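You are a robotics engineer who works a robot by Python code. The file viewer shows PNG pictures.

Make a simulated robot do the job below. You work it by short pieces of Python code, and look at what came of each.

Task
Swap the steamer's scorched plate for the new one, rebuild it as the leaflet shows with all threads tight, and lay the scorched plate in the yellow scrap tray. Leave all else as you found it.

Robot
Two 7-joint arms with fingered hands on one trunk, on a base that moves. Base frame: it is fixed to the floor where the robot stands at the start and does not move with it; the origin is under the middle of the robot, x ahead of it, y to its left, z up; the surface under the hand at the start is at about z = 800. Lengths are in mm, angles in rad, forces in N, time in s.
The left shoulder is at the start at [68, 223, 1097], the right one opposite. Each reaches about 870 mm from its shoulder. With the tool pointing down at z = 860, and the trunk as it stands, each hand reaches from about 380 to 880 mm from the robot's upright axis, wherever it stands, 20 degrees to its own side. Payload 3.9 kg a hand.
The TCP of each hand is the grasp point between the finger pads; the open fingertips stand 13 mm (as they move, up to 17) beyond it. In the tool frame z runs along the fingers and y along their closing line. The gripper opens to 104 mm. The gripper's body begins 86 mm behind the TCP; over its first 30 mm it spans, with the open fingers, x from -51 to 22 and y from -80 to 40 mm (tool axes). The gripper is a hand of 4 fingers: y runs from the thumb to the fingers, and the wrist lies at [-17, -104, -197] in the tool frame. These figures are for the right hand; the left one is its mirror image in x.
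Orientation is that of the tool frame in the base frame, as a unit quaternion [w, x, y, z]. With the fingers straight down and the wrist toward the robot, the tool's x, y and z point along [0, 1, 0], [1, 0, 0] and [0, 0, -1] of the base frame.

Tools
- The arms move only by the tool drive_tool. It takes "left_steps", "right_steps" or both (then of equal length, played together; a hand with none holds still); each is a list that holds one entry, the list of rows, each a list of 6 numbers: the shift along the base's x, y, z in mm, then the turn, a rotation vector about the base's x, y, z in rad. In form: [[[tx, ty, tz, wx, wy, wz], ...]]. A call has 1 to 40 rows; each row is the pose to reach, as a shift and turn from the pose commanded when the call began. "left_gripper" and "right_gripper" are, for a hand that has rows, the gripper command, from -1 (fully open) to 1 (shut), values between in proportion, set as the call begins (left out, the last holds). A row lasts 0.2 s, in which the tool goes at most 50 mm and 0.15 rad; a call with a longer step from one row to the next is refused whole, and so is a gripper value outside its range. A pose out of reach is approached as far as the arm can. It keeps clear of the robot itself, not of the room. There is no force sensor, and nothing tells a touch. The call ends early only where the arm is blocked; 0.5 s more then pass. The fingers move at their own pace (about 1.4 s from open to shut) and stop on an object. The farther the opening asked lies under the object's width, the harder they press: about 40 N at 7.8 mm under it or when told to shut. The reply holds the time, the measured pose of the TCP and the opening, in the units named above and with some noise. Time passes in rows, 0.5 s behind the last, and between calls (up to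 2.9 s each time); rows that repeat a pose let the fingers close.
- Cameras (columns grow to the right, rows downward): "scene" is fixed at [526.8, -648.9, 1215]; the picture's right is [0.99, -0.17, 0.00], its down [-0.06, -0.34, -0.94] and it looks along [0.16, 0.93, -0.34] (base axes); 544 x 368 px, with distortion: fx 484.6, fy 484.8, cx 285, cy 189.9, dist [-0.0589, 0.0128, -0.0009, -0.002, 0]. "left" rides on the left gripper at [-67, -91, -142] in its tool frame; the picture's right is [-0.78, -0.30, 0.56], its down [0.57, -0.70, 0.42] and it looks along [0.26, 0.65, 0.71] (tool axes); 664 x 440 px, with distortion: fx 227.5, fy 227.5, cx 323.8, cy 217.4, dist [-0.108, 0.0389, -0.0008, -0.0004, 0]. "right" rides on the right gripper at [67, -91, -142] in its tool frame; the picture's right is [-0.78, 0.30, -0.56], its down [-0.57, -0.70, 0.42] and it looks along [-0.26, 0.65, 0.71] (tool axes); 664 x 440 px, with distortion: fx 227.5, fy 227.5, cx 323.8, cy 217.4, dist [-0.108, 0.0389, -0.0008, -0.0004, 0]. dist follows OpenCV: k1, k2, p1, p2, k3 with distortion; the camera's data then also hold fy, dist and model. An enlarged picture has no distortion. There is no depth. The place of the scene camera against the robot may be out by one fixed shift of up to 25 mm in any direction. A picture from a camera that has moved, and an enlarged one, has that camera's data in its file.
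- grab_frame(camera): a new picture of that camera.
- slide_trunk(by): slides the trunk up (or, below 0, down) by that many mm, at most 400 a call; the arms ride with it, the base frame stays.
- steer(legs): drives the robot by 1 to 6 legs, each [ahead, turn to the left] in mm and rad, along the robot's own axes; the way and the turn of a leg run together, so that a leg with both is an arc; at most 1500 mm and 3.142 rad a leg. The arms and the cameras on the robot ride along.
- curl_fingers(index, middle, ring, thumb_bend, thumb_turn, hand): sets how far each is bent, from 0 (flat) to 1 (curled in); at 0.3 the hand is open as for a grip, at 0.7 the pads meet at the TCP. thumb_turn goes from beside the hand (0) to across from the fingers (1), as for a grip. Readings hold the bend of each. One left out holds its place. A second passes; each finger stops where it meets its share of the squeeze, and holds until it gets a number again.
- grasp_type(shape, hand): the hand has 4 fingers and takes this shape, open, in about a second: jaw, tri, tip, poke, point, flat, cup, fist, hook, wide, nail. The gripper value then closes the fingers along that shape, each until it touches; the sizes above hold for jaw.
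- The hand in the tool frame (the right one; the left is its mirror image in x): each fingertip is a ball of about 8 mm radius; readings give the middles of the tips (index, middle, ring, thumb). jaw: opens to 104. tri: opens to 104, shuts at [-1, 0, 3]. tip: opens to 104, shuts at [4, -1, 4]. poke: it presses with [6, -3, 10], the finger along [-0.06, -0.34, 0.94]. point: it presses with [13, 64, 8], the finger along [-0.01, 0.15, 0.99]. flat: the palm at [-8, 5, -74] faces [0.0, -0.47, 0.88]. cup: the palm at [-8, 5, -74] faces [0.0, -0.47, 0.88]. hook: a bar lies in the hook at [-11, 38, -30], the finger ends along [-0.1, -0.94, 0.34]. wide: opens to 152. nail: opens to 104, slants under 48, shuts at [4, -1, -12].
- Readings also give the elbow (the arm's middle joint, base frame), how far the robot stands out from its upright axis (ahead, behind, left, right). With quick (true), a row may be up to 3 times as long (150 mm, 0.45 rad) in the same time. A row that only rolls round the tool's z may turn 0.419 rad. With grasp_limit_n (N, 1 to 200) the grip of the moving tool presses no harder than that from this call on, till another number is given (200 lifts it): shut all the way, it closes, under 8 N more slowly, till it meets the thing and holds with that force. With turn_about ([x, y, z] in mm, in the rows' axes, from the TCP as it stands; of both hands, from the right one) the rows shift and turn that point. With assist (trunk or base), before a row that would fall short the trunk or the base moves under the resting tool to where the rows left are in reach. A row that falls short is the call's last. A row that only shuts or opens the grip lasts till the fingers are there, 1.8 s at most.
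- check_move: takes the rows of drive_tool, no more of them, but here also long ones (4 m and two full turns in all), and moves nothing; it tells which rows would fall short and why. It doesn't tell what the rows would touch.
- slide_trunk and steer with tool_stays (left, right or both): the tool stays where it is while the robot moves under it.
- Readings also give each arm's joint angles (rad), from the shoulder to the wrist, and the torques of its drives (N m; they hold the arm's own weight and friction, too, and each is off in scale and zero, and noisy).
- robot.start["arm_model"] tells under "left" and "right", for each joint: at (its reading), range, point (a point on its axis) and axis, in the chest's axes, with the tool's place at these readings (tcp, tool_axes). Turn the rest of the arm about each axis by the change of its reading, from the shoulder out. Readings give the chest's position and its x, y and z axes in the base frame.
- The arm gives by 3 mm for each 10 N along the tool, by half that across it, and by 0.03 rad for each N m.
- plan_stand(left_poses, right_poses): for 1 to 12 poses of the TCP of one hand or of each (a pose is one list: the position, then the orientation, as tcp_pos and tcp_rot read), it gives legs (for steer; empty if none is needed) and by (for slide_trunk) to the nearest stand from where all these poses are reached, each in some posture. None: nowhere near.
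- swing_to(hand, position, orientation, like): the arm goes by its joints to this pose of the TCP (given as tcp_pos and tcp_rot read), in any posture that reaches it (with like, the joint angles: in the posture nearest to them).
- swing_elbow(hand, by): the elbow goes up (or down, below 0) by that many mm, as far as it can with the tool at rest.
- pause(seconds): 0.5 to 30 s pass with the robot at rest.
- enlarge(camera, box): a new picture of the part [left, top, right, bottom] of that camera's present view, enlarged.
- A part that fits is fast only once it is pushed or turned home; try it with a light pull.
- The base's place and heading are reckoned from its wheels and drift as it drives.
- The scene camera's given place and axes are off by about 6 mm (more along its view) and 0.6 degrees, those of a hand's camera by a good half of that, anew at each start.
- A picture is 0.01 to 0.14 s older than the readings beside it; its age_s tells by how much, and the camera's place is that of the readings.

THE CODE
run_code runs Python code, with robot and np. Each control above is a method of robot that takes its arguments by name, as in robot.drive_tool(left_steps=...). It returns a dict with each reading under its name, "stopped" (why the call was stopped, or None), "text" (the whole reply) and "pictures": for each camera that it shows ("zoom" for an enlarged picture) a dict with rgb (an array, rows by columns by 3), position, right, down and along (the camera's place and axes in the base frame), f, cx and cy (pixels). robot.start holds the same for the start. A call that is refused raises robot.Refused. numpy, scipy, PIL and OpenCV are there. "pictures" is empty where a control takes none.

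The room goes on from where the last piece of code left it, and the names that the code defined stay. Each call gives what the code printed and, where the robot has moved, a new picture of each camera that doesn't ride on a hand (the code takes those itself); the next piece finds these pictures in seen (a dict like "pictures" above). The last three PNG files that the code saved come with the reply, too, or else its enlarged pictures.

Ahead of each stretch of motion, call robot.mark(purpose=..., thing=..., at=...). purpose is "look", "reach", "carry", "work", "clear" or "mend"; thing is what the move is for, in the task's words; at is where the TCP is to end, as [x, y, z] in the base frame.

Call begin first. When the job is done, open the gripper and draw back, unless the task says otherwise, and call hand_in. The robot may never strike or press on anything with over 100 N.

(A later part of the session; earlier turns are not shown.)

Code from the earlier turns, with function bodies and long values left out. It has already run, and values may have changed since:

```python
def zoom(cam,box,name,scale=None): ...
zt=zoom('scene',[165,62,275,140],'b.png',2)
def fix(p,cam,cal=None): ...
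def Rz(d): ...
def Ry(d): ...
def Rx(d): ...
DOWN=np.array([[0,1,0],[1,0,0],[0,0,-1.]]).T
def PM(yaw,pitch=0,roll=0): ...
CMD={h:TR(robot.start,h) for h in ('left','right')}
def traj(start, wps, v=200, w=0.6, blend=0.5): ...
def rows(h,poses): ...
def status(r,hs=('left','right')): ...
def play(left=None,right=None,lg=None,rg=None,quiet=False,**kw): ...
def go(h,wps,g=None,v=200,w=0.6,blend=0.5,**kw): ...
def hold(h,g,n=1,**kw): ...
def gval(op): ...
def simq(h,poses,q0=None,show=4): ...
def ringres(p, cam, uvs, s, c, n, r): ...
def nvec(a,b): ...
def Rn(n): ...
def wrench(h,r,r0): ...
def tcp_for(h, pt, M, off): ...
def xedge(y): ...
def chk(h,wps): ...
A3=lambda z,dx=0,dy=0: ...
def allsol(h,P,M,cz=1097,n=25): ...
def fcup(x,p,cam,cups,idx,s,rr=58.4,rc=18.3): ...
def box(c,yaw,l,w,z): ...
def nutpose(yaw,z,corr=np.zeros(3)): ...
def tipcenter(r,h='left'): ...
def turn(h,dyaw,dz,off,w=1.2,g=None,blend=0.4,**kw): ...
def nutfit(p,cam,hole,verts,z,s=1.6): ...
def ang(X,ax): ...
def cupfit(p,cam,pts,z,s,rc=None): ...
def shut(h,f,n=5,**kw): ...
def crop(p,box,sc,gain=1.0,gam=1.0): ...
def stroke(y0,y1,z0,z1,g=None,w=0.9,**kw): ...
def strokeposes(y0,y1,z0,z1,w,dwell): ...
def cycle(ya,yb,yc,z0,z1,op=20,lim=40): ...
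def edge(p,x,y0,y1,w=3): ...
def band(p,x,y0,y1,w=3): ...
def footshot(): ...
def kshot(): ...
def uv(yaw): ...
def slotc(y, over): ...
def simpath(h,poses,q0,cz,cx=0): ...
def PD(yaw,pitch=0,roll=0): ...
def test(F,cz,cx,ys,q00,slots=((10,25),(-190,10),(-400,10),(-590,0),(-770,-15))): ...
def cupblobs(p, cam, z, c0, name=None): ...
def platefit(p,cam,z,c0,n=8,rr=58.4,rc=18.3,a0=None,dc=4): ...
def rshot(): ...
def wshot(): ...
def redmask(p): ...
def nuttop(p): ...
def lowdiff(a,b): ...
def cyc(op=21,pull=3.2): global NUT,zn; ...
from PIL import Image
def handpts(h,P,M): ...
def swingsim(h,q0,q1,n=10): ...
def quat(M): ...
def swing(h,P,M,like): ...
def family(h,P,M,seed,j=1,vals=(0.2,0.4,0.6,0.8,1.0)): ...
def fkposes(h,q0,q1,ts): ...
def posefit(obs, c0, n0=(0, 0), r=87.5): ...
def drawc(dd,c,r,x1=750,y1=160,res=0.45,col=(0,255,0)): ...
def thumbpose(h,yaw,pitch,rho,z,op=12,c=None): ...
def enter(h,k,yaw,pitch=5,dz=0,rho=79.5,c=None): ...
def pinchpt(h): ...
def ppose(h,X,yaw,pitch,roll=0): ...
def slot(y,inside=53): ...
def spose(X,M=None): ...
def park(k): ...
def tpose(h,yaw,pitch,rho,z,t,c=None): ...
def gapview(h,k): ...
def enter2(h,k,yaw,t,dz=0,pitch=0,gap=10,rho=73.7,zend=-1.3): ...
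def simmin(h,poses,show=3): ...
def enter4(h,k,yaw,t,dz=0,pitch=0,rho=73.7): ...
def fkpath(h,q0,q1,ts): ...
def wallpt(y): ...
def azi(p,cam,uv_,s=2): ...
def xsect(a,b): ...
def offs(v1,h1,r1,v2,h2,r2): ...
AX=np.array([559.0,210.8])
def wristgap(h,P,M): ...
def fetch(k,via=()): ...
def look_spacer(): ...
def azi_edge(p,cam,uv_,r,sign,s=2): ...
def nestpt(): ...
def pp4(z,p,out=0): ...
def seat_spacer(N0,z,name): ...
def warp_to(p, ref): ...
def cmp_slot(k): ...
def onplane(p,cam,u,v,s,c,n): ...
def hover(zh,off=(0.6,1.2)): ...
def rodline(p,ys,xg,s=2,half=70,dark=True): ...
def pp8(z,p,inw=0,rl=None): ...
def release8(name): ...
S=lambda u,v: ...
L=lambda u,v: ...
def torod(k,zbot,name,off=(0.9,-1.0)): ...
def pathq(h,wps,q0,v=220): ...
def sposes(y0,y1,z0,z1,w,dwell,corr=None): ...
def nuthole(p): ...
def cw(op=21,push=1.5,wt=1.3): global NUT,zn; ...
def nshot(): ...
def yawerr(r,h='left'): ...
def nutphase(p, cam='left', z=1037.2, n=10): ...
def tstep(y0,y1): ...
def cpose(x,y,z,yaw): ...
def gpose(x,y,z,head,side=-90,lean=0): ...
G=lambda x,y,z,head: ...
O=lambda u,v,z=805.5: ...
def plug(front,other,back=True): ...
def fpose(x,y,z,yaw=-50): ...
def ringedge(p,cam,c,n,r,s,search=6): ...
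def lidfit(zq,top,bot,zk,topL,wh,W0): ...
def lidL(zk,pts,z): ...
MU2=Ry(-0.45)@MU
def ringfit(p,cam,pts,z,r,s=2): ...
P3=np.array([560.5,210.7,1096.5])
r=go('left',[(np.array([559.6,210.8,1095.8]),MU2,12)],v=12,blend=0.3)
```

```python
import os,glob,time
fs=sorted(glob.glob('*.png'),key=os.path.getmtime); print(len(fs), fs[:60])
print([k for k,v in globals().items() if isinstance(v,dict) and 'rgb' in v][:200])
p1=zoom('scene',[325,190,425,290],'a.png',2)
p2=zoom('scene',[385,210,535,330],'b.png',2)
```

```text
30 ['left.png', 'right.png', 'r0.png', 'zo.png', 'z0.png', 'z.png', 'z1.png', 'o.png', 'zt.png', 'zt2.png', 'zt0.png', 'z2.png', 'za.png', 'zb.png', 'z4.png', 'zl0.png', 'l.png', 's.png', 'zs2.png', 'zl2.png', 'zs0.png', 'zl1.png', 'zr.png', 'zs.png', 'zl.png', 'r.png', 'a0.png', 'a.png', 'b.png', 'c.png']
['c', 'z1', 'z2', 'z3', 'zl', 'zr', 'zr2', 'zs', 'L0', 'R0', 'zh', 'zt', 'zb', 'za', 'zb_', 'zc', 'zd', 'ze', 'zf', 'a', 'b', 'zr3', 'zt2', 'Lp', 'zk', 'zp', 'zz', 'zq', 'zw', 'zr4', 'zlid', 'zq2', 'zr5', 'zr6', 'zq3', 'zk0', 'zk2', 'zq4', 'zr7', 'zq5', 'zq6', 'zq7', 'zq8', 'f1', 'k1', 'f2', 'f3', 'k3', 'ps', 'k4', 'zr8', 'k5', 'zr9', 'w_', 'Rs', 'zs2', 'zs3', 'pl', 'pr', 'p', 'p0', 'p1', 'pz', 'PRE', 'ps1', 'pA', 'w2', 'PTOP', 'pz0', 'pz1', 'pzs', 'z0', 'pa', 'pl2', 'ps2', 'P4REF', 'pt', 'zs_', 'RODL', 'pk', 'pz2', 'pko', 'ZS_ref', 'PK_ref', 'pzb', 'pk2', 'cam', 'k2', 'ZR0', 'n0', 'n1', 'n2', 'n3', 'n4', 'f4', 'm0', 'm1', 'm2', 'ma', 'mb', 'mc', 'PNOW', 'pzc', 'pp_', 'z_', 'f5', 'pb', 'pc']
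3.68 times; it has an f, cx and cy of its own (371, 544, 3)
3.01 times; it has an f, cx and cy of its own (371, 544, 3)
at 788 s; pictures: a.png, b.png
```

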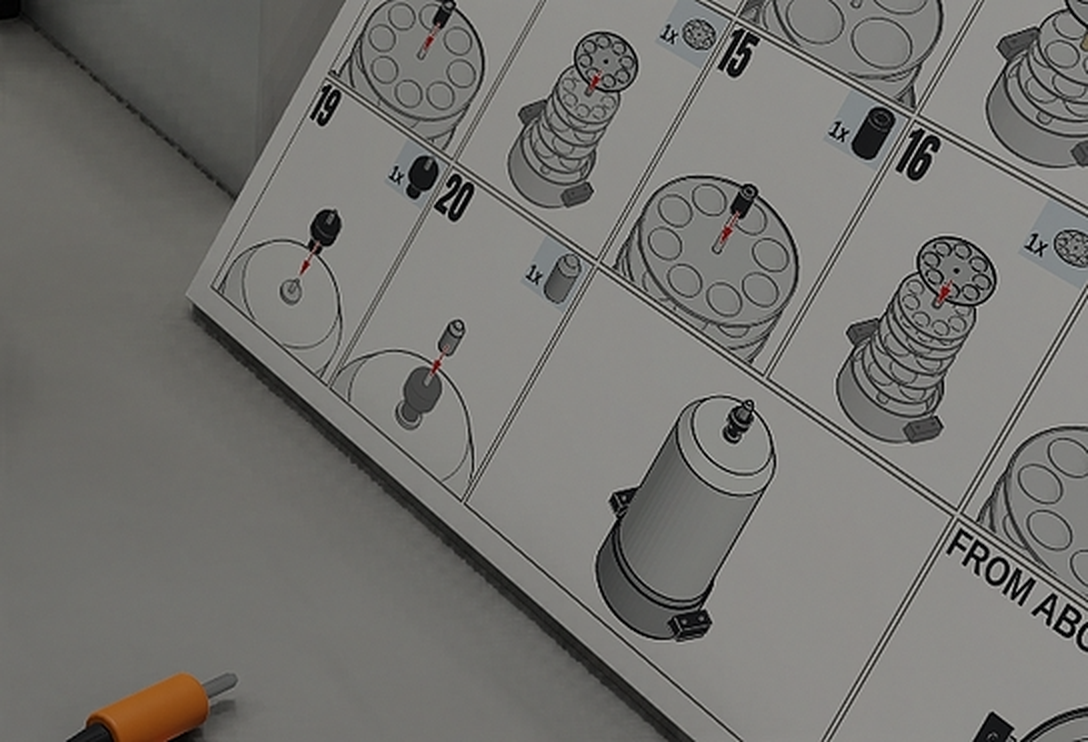

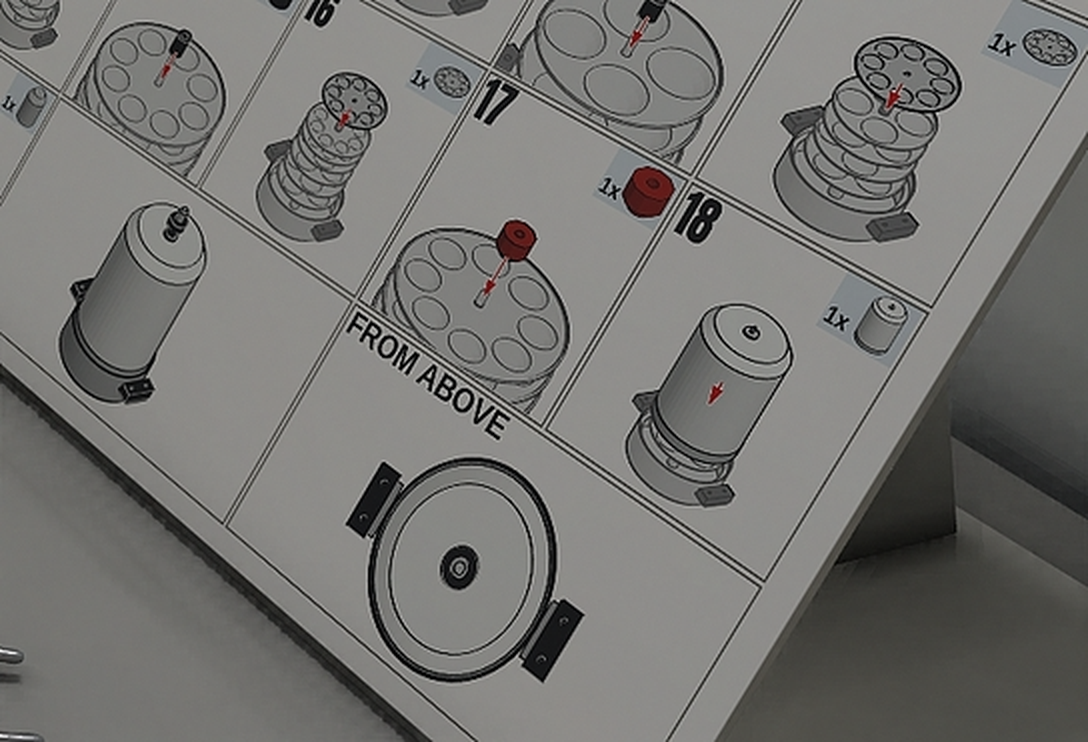

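```python
from PIL import ImageDraw
names=['c','z1','z2','z3','zs','zh','zt','zb','za','zb_','zc','zd','ze','zf','zt2','zk','zp','zz','zq','zw','zlid','zq2','zk0','zk2']
W=Image.new('RGB',(272*6,186*4))
for i,n in enumerate(names):
    im=Image.fromarray(globals()[n]['rgb']).resize((272,186)); d=ImageDraw.Draw(im); d.text((3,3),n,fill=(255,255,0)); W.paste(im,((i%6)*272,(i//6)*186))
W.save('a.png')
Image.fromarray(robot.start['pictures']['scene']['rgb']).crop((150,40,330,280)).resize((720,960),Image.LANCZOS).save('b.png')
Image.fromarray(seen['scene']['rgb']).crop((150,40,330,280)).resize((720,960),Image.LANCZOS).save('c.png')
```

```text
at 788 s; pictures: a.png, b.png, c.png
```

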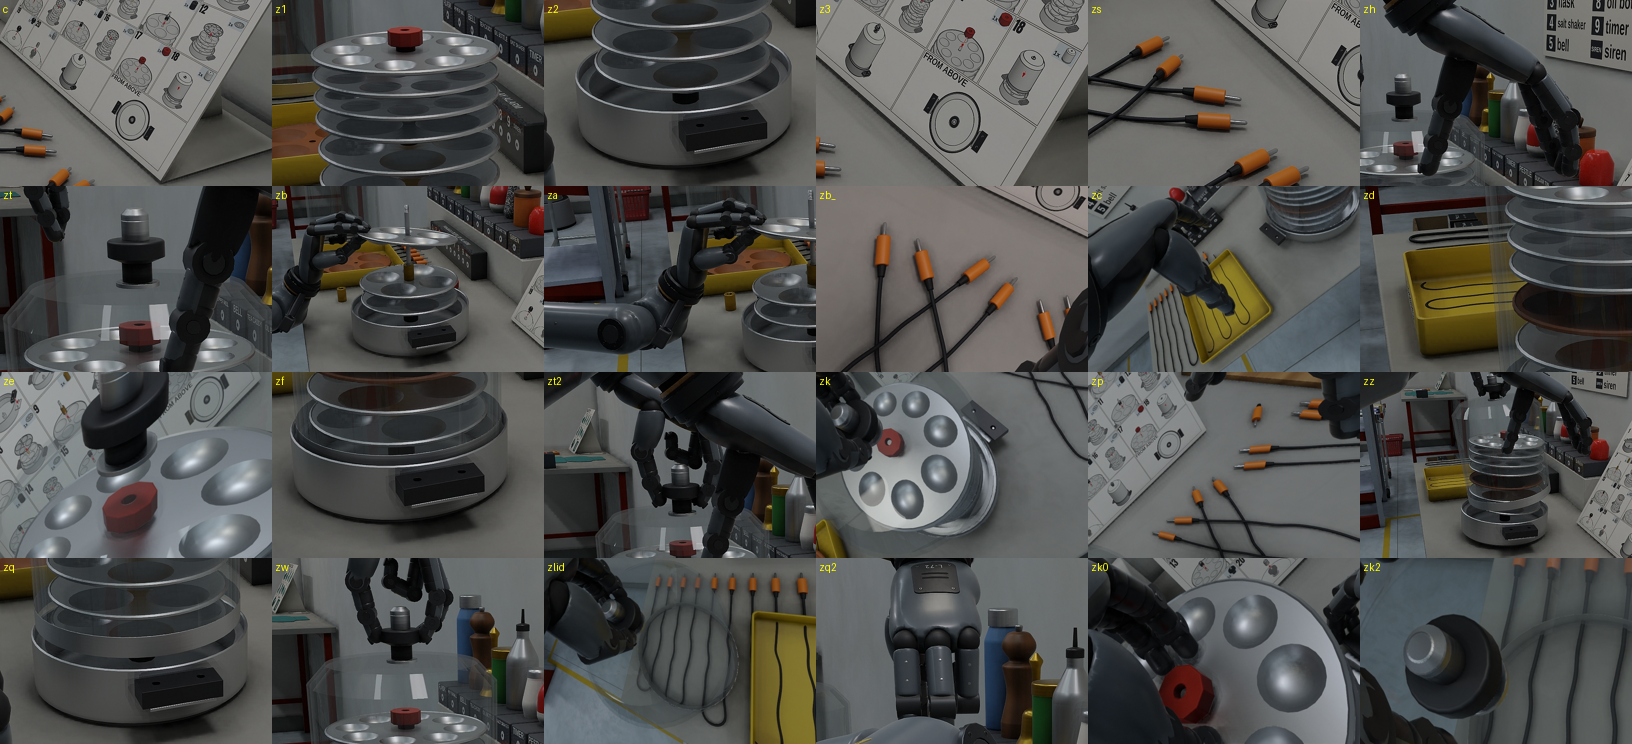

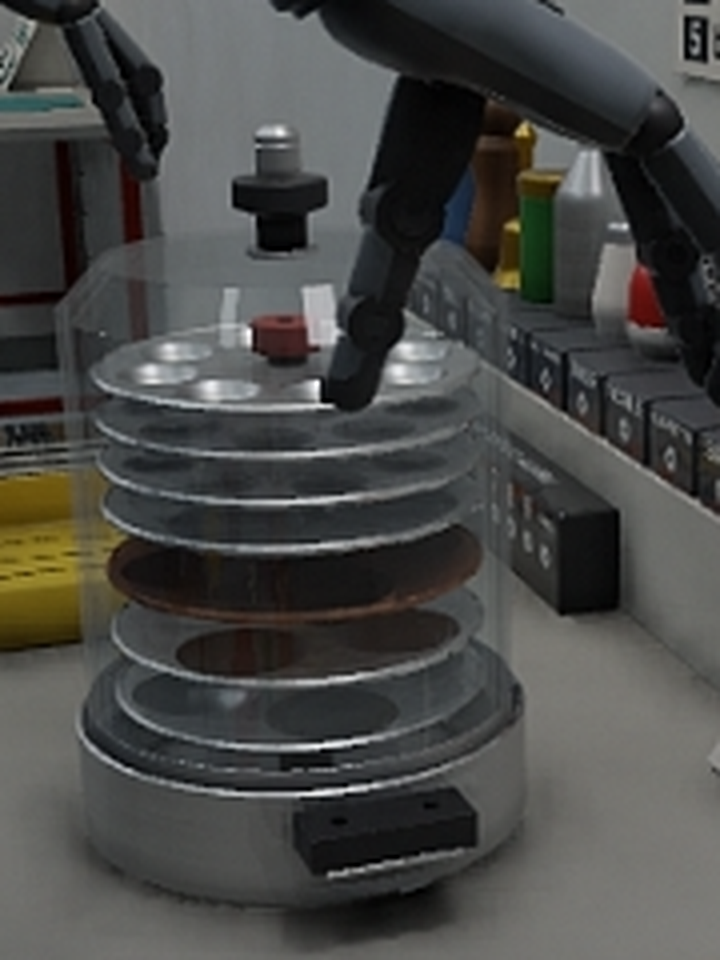

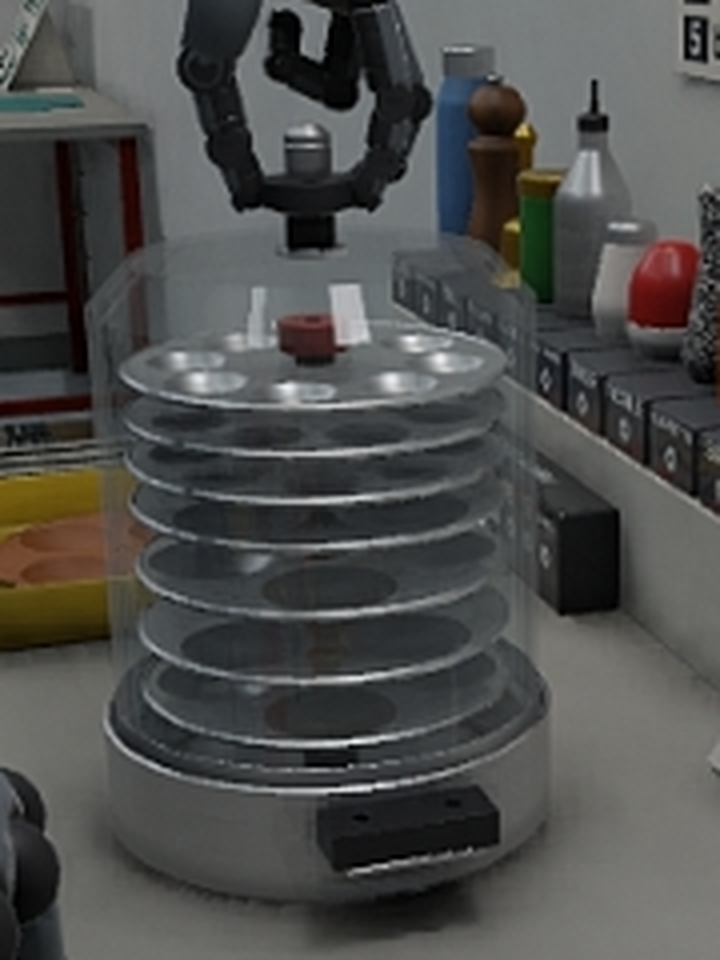

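```python
print({k:(np.round(v,2) if k!='rgb' else v.shape) for k,v in zt.items() if not isinstance(v,str) and v is not None})
pn=zoom('scene',[195,55,260,105],'c.png',2)
def front(p,ax,half=32,z0=1065,z1=1130,s=12):
    # vertical plane through the axis, facing the camera
    C=np.array(p['position'],float); d=np.array([ax[0]-C[0],ax[1]-C[1],0]); d/=np.linalg.norm(d); e=np.array([d[1],-d[0],0])
    us=np.arange(-half,half,1/s); zs_=np.arange(z1,z0,-1/s)
    U,Z=np.meshgrid(us,zs_)
    X=np.array([ax[0],ax[1],0])+U[...,None]*e+Z[...,None]*np.array([0,0,1.])
    D=X-C; x=D@np.array(p['right']); y=D@np.array(p['down']); z=D@np.array(p['along'])
    mx=(p['f']*x/z+p['cx']).astype(np.float32); my=(p['f']*y/z+p['cy']).astype(np.float32)
    import cv2
    return cv2.remap(p['rgb'],mx,my,cv2.INTER_CUBIC)
```

```text
{'position': array([ 526.8, -648.9, 1215. ]), 'right': array([ 0.99, -0.17,  0.  ]), 'down': array([-0.06, -0.34, -0.94]), 'along': array([ 0.16,  0.93, -0.34]), 'f': np.float64(2285.9), 'cx': np.float64(579.9), 'cy': np.float64(606.5), 'age_s': np.float64(0.05), 'rgb': (371, 544, 3)}
7.35 times; it has an f, cx and cy of its own (371, 544, 3)
at 788 s; pictures: c.png
```

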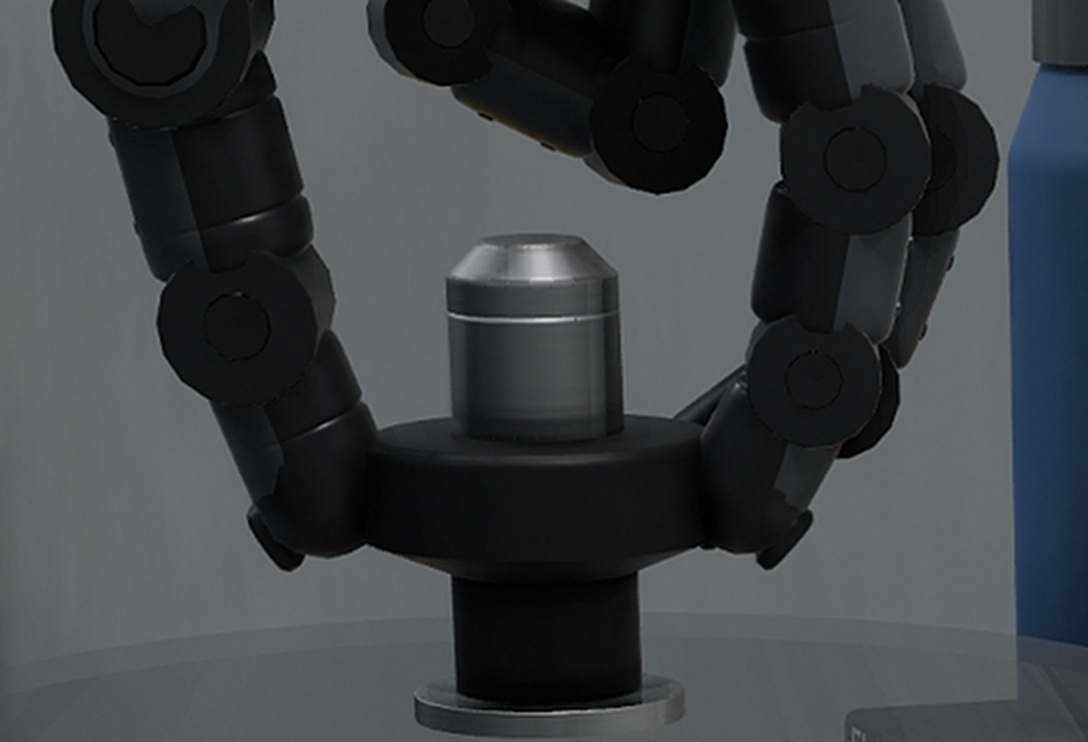

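```python
pn2=zoom('scene',[180,50,275,135],'c.png')
def findlat(p):
    pass
A=front(fix(zt,'scene'),(546.5,209.5),z0=1060,z1=1130); B=front(fix(pn2,'scene'),AX,z0=1060,z1=1130)
im=Image.fromarray(np.clip(np.hstack([A,B]).astype(float)*1.8,0,255).astype(np.uint8)); d=ImageDraw.Draw(im)
for z in range(1060,1131,5):
    y=(1130-z)*12; d.line([(0,y),(30,y)],fill=(255,255,0)); d.line([(768-30,y),(768+30,y)],fill=(255,255,0)); d.text((32,y-5),str(z),fill=(255,255,0))
im.save('a.png')
```

```text
4.33 times; it has an f, cx and cy of its own (371, 544, 3)
at 788 s; pictures: c.png, a.png
```

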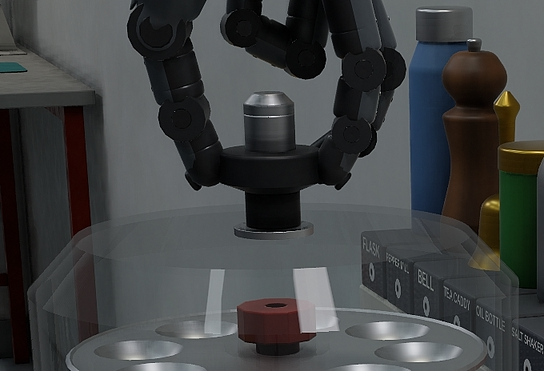

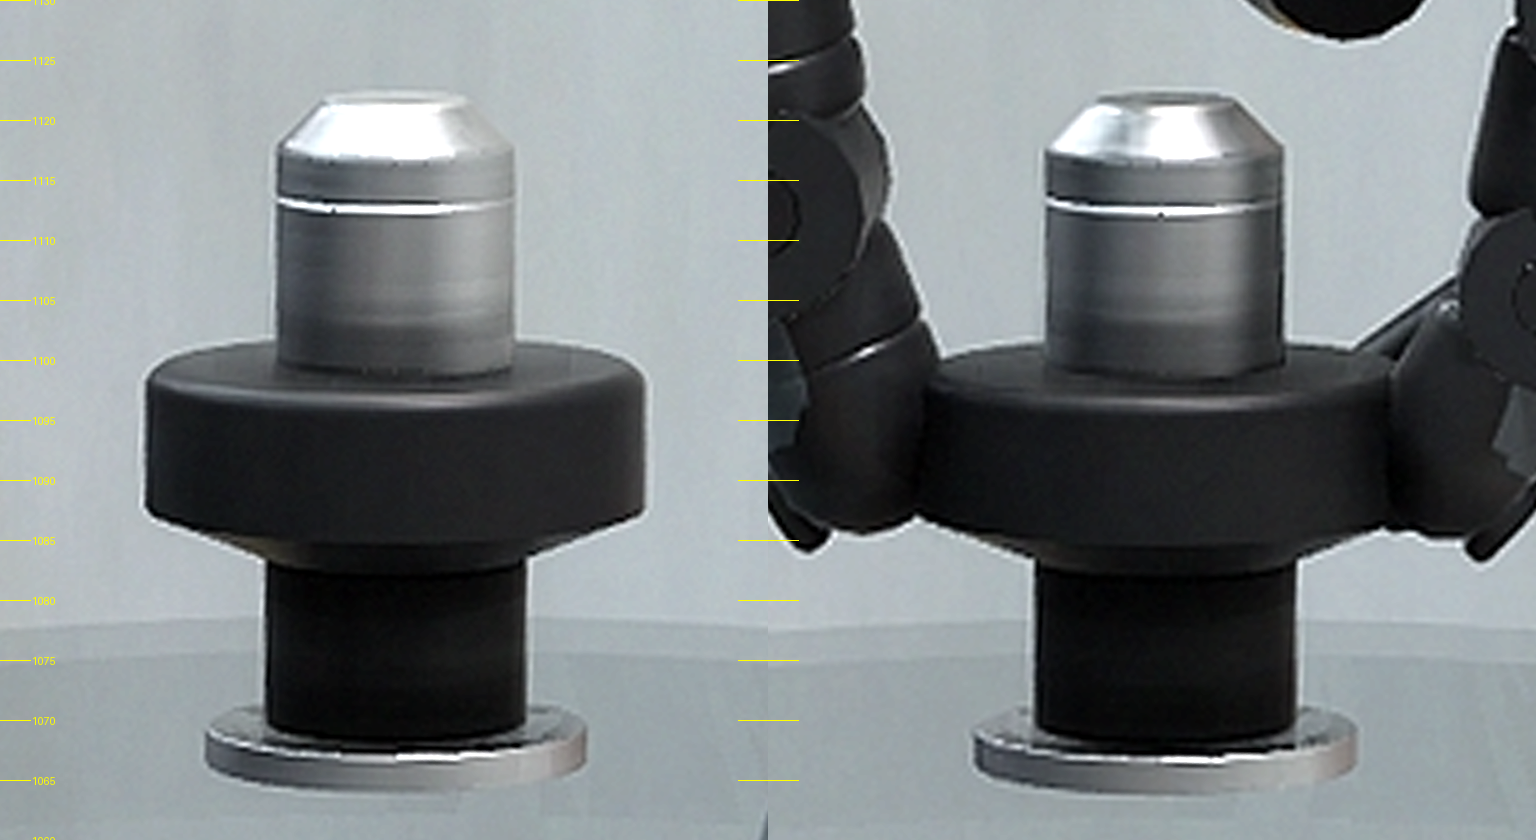

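```python
pre_top=zoom('scene',[165,85,290,135],'a.png',2); pre_b=zoom('scene',[160,180,300,275],'b.png')
robot.mark(purpose='work',thing='lid knob thread',at=CMD['left'][0].tolist())
r=turn('left',-18,0,np.array([-1.4,0.1,0]),w=0.5)
print(r['left_joint torques'], r['left_fingertips'])
post_top=zoom('scene',[165,85,290,135],'c.png',2); post_b=zoom('scene',[160,180,300,275],'b.png')
Image.fromarray(np.clip(np.vstack([np.hstack([pre_top['rgb'],post_top['rgb']]),np.hstack([pre_b['rgb'],post_b['rgb']])]).astype(float)*1.7,0,255).astype(np.uint8)).resize((1632,1113),Image.LANCZOS).save('a.png')
```

```text
4.33 times; it has an f, cx and cy of its own (371, 544, 3)
3.87 times; it has an f, cx and cy of its own (371, 544, 3)
left P [ 559.7  210.5 1097.9] err [-0.3 -0.3  2.1] [-0.   0.2  0. ] open 26.0 q [1.32, 1.54, -0.85, 2.1, 1.58, -1.25, 0.65] elbow [203.1, 476.9, 1187.3]
t 789.0 chest [-1.0, 0.8, 1099.9] stopped None
[11.23, 5.24, 6.27, -2.25, -1.3, 0.37, -0.16] [[-9.3, 24.2, 3.6], [11.2, 21.3, 3.7], [30.0, -4.2, -63.7], [-1.8, -25.4, 3.2]]
4.33 times; it has an f, cx and cy of its own (371, 544, 3)
3.87 times; it has an f, cx and cy of its own (371, 544, 3)
at 789 s; pictures: scene, c.png, b.png, a.png
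```

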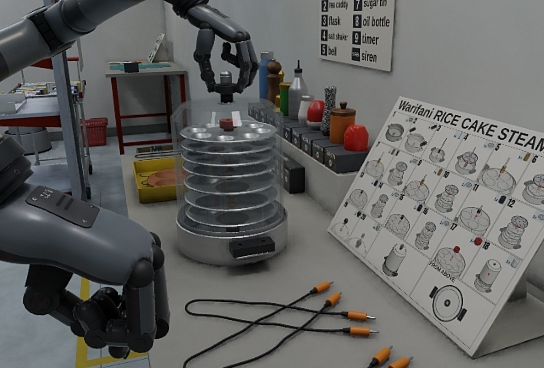

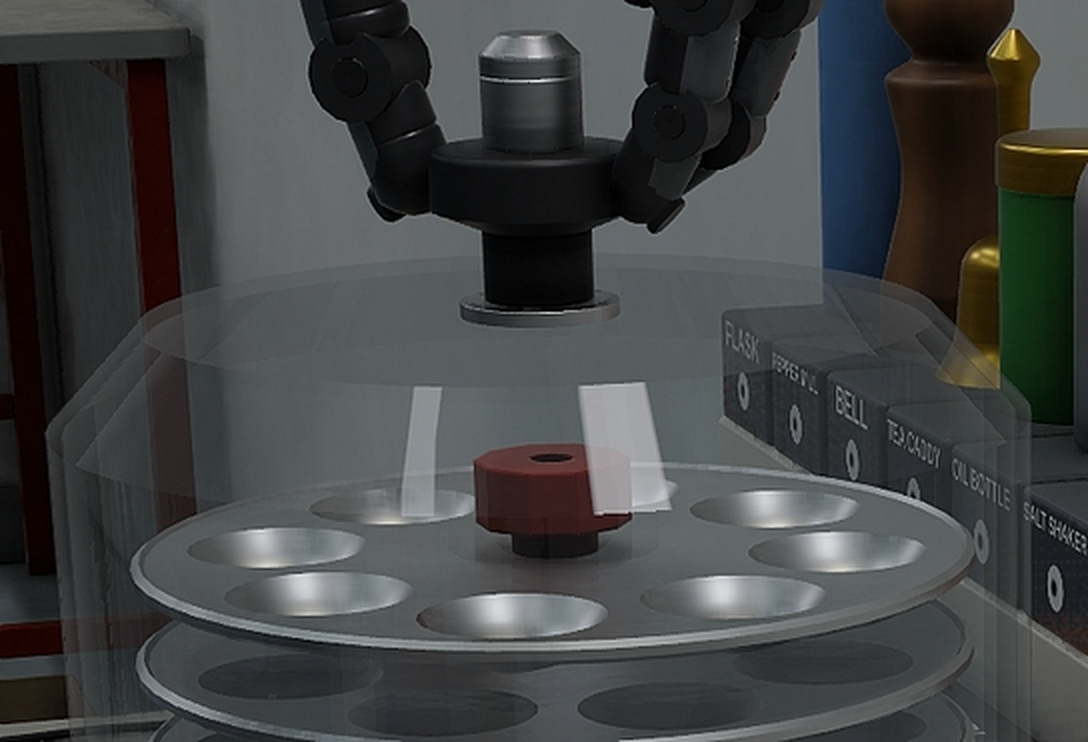

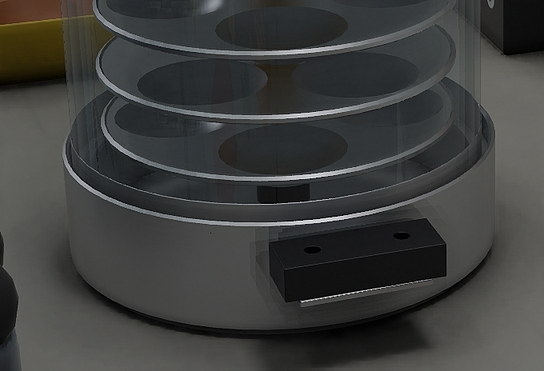

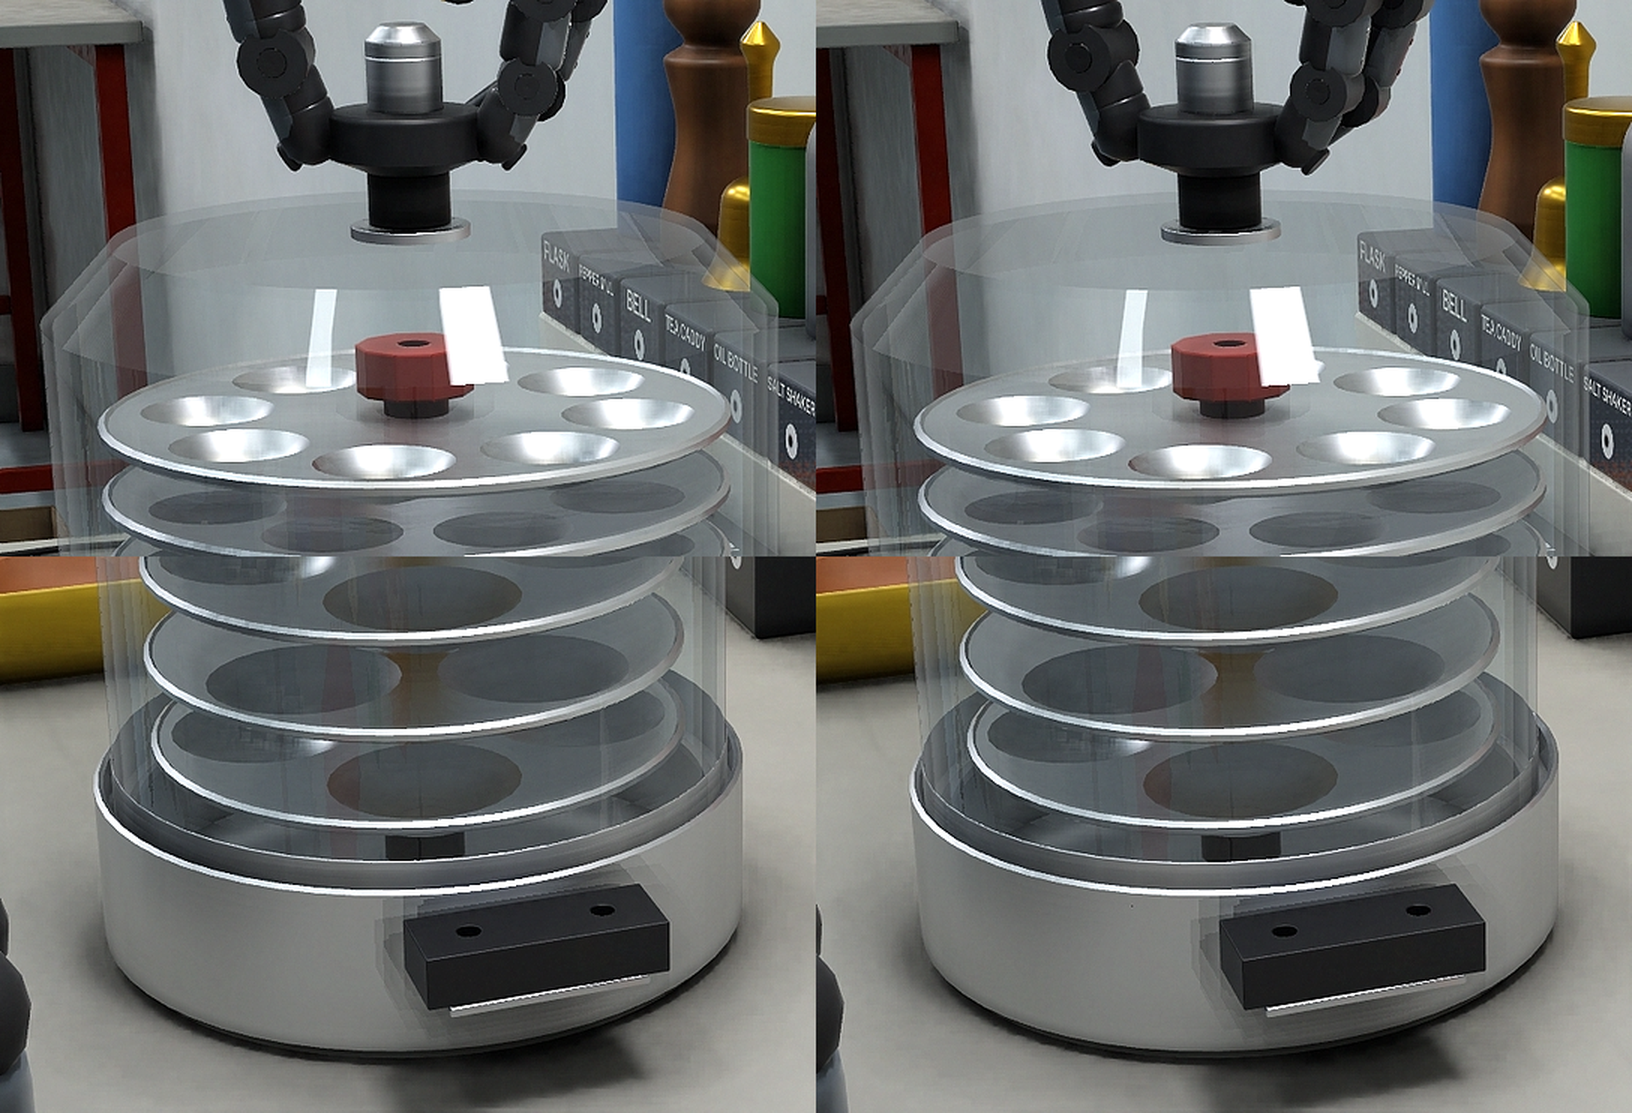

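```python
import cv2
def enh(p,box,g=4):
    a=p['rgb'].astype(float).mean(2)[box[1]:box[3],box[0]:box[2]]
    a=cv2.resize(a,None,fx=3,fy=3,interpolation=cv2.INTER_CUBIC)
    return np.clip((a-cv2.GaussianBlur(a,(0,0),25))*g*2+128,0,255).astype(np.uint8)
Image.fromarray(np.vstack([enh(pre_top,(10,115,540,260)),enh(post_top,(10,115,540,260))])).save('a.png')
pbb=zoom('scene',[170,195,295,265],'b.png',2.5)
r=robot.grab_frame(camera='left'); Image.fromarray(r['pictures']['left']['rgb']).resize((1328,880),Image.LANCZOS).save('c.png')
```

```text
4.34 times; it has an f, cx and cy of its own (371, 544, 3)
at 789 s; pictures: a.png, b.png, c.png
```

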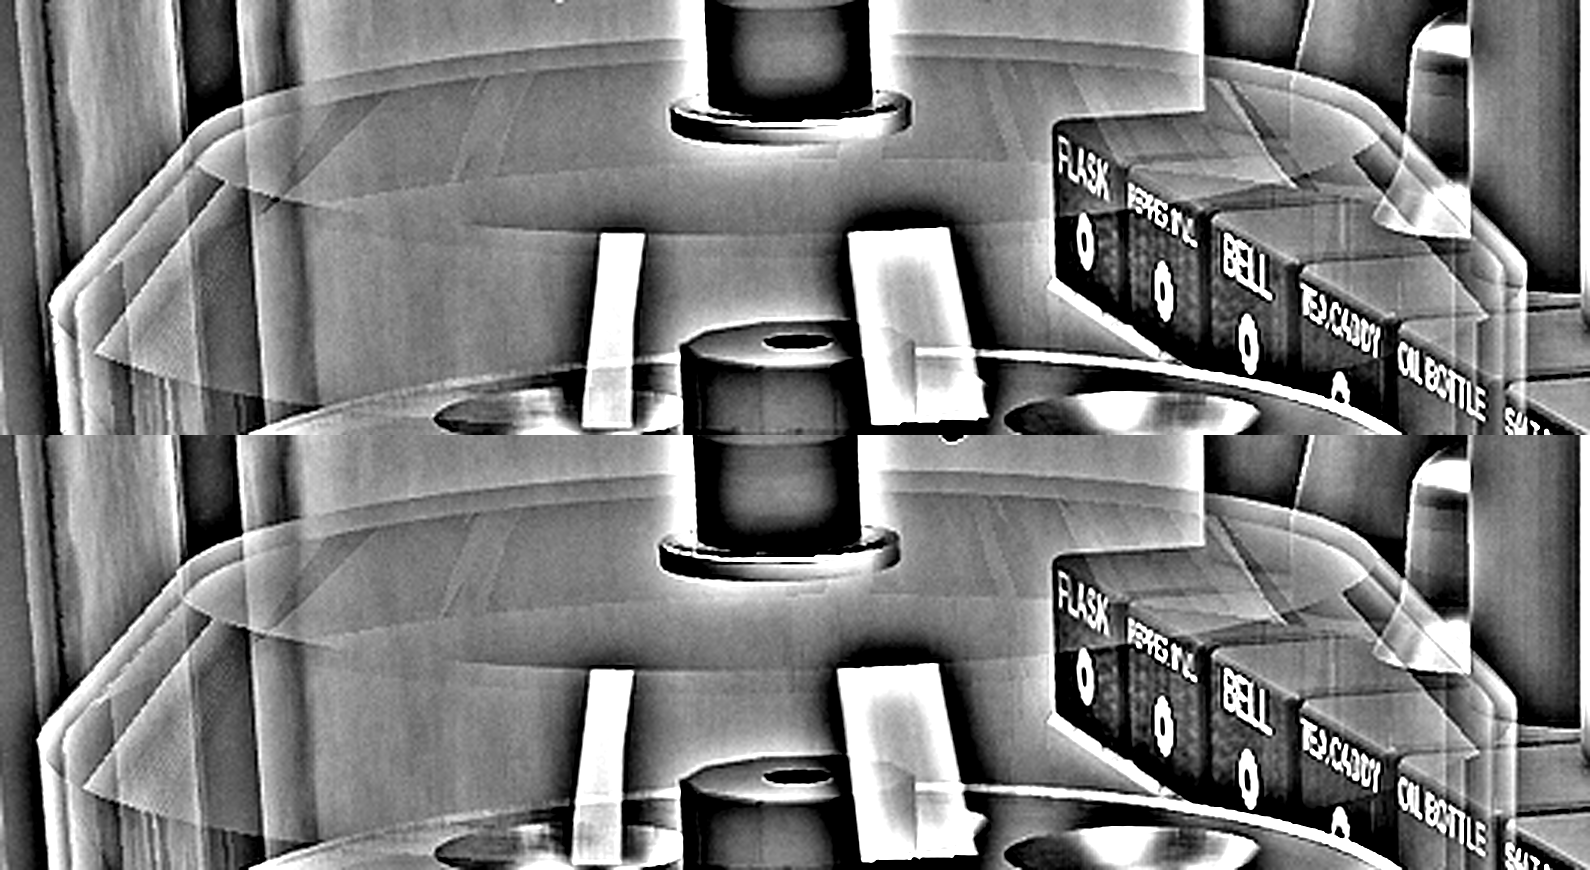

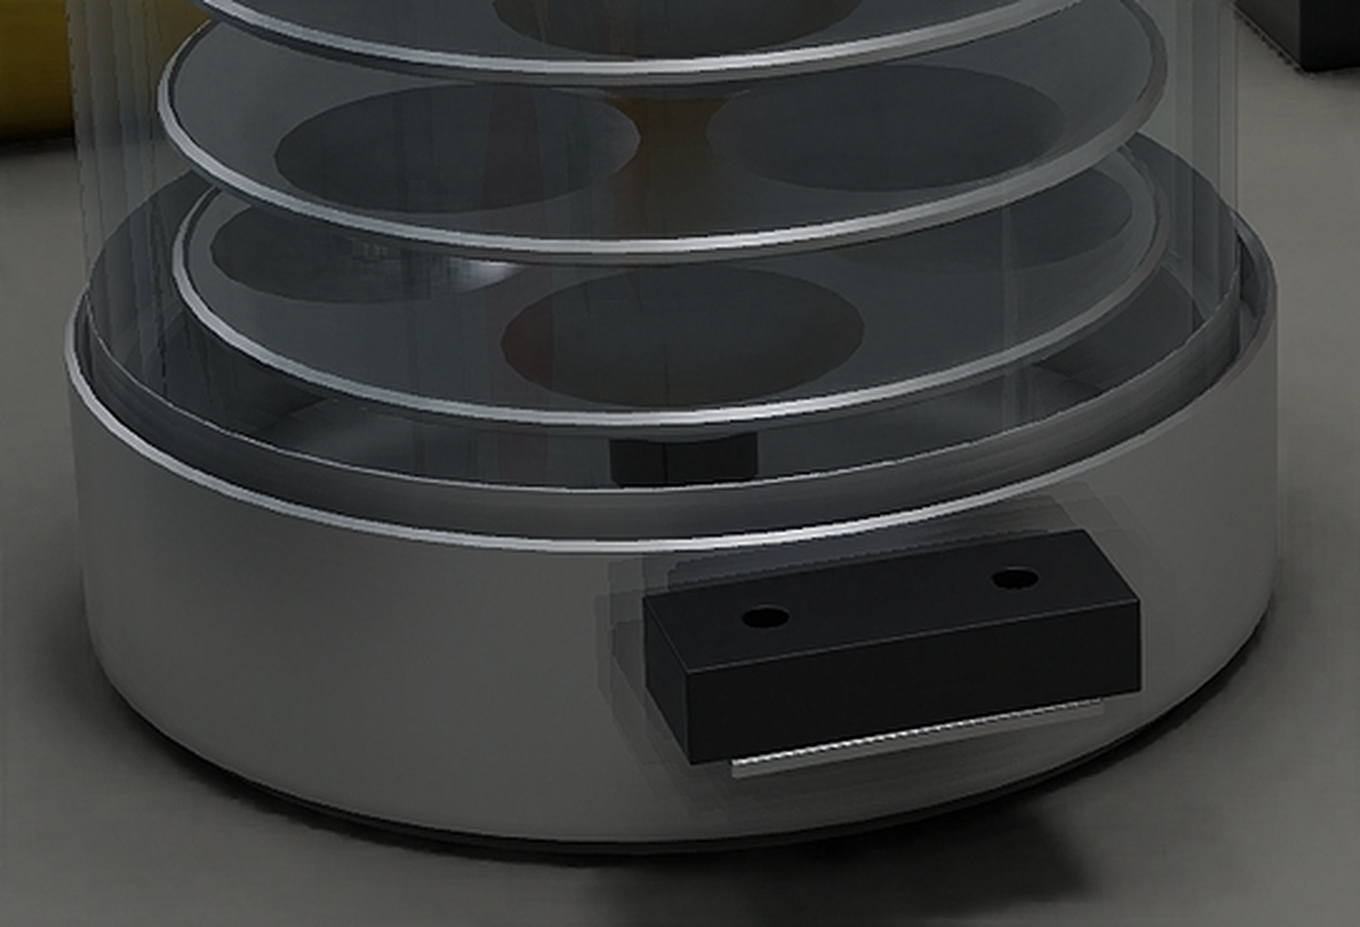

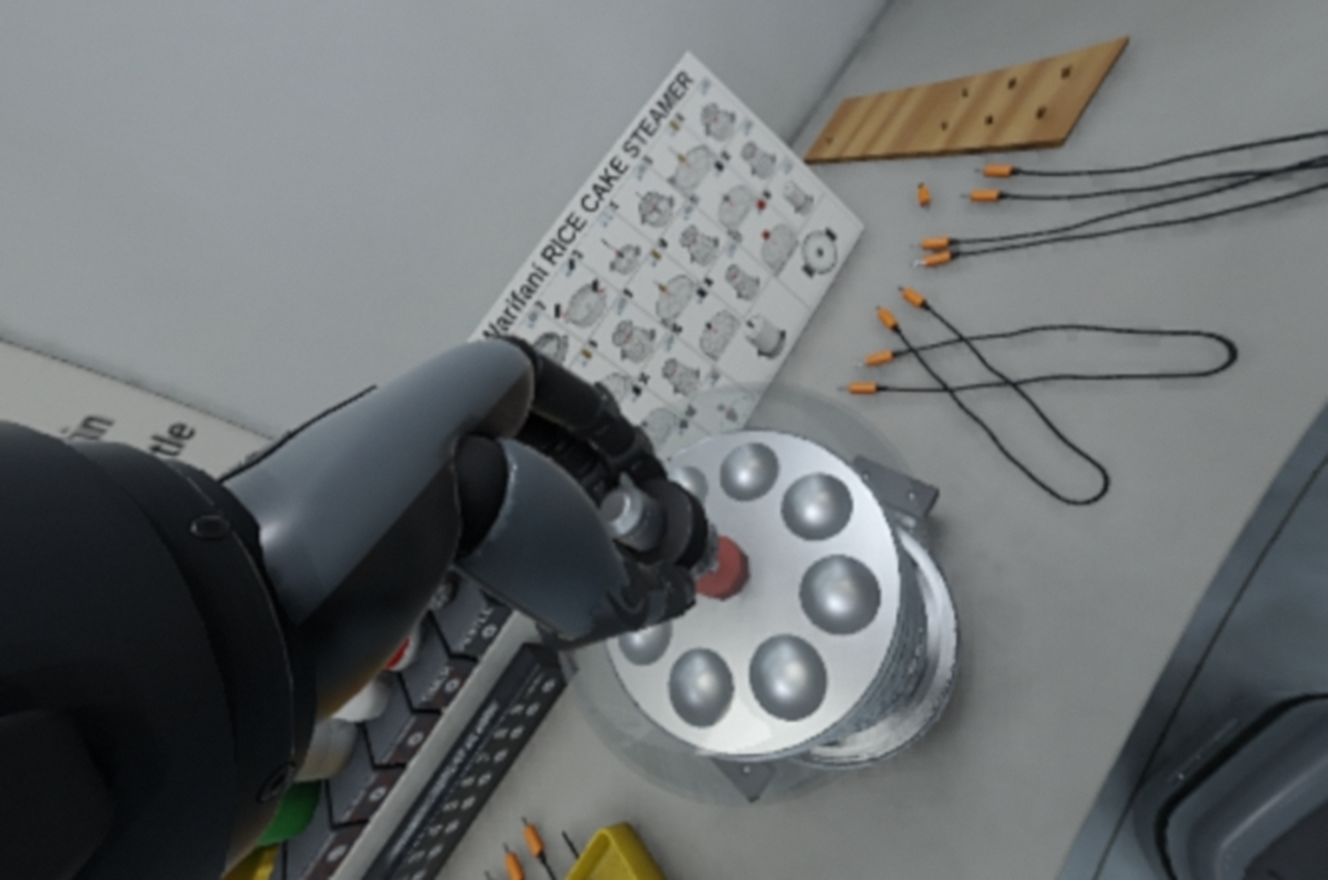

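```python
P0,M0=CMD['left']
PEND=np.array([480.,370.,1175.])
robot.mark(purpose='clear',thing='steamer lid',at=PEND.tolist())
r=hold('left',gval(68),3)
print(r['left_opening'],r['left_fingertips'])
assert r['left_opening']>55
r=go('left',[(P0+[0,0,62],M0,110)],v=110,blend=0.3)
r=go('left',[(PEND,DOWN,200)],g=-1,v=200,w=0.6)
r=robot.grasp_type(shape='jaw',hand='right'); print(r['right_opening'],r['left_opening'],r['stopped'])
pe1=zoom('scene',[130,40,330,290],'a.png',2)
pe2=zoom('scene',[170,195,295,265],'b.png',2)
r=robot.grab_frame(camera='left'); PL_end=r['pictures']['left']; Image.fromarray(PL_end['rgb']).resize((1328,880),Image.LANCZOS).save('c.png')
```

```text
left P [ 559.1  211.  1095.9] err [-0.9  0.2  0.1] [-0.  0.  0.] open 68.2 q [1.32, 1.54, -0.85, 2.11, 1.58, -1.25, 0.66] elbow [204.0, 475.9, 1185.9]
t 791.1 chest [-0.9, 0.8, 1099.9] stopped None
68.2 [[-10.8, 41.5, 3.9], [11.1, 42.3, 4.9], [30.1, -6.4, -53.5], [0.3, -43.0, 2.9]]
left P [ 559.3  210.8 1156.5] err [-0.7  0.  -1.3] [-0.  0.  0.] open 68.2 q [1.43, 1.48, -0.79, 1.99, 1.65, -1.4, 0.62] elbow [223.3, 463.2, 1195.4]
t 792.6 chest [-1.0, 0.9, 1099.9] stopped None
left P [ 479.7  370.  1174.4] err [-0.3  0.  -0.6] [0.  0.2 0.3] open 94.5 q [1.34, 2.02, -0.76, 2.09, 1.86, -1.35, 0.56] elbow [69.8, 487.8, 1227.8]
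t 794.4 chest [0.1, -0.2, 1101.2] stopped None
92.1 94.5 None
1.47 times; it has an f, cx and cy of its own (371, 544, 3)
4.34 times; it has an f, cx and cy of its own (371, 544, 3)
at 799 s; pictures: scene, a.png, b.png, c.png
```

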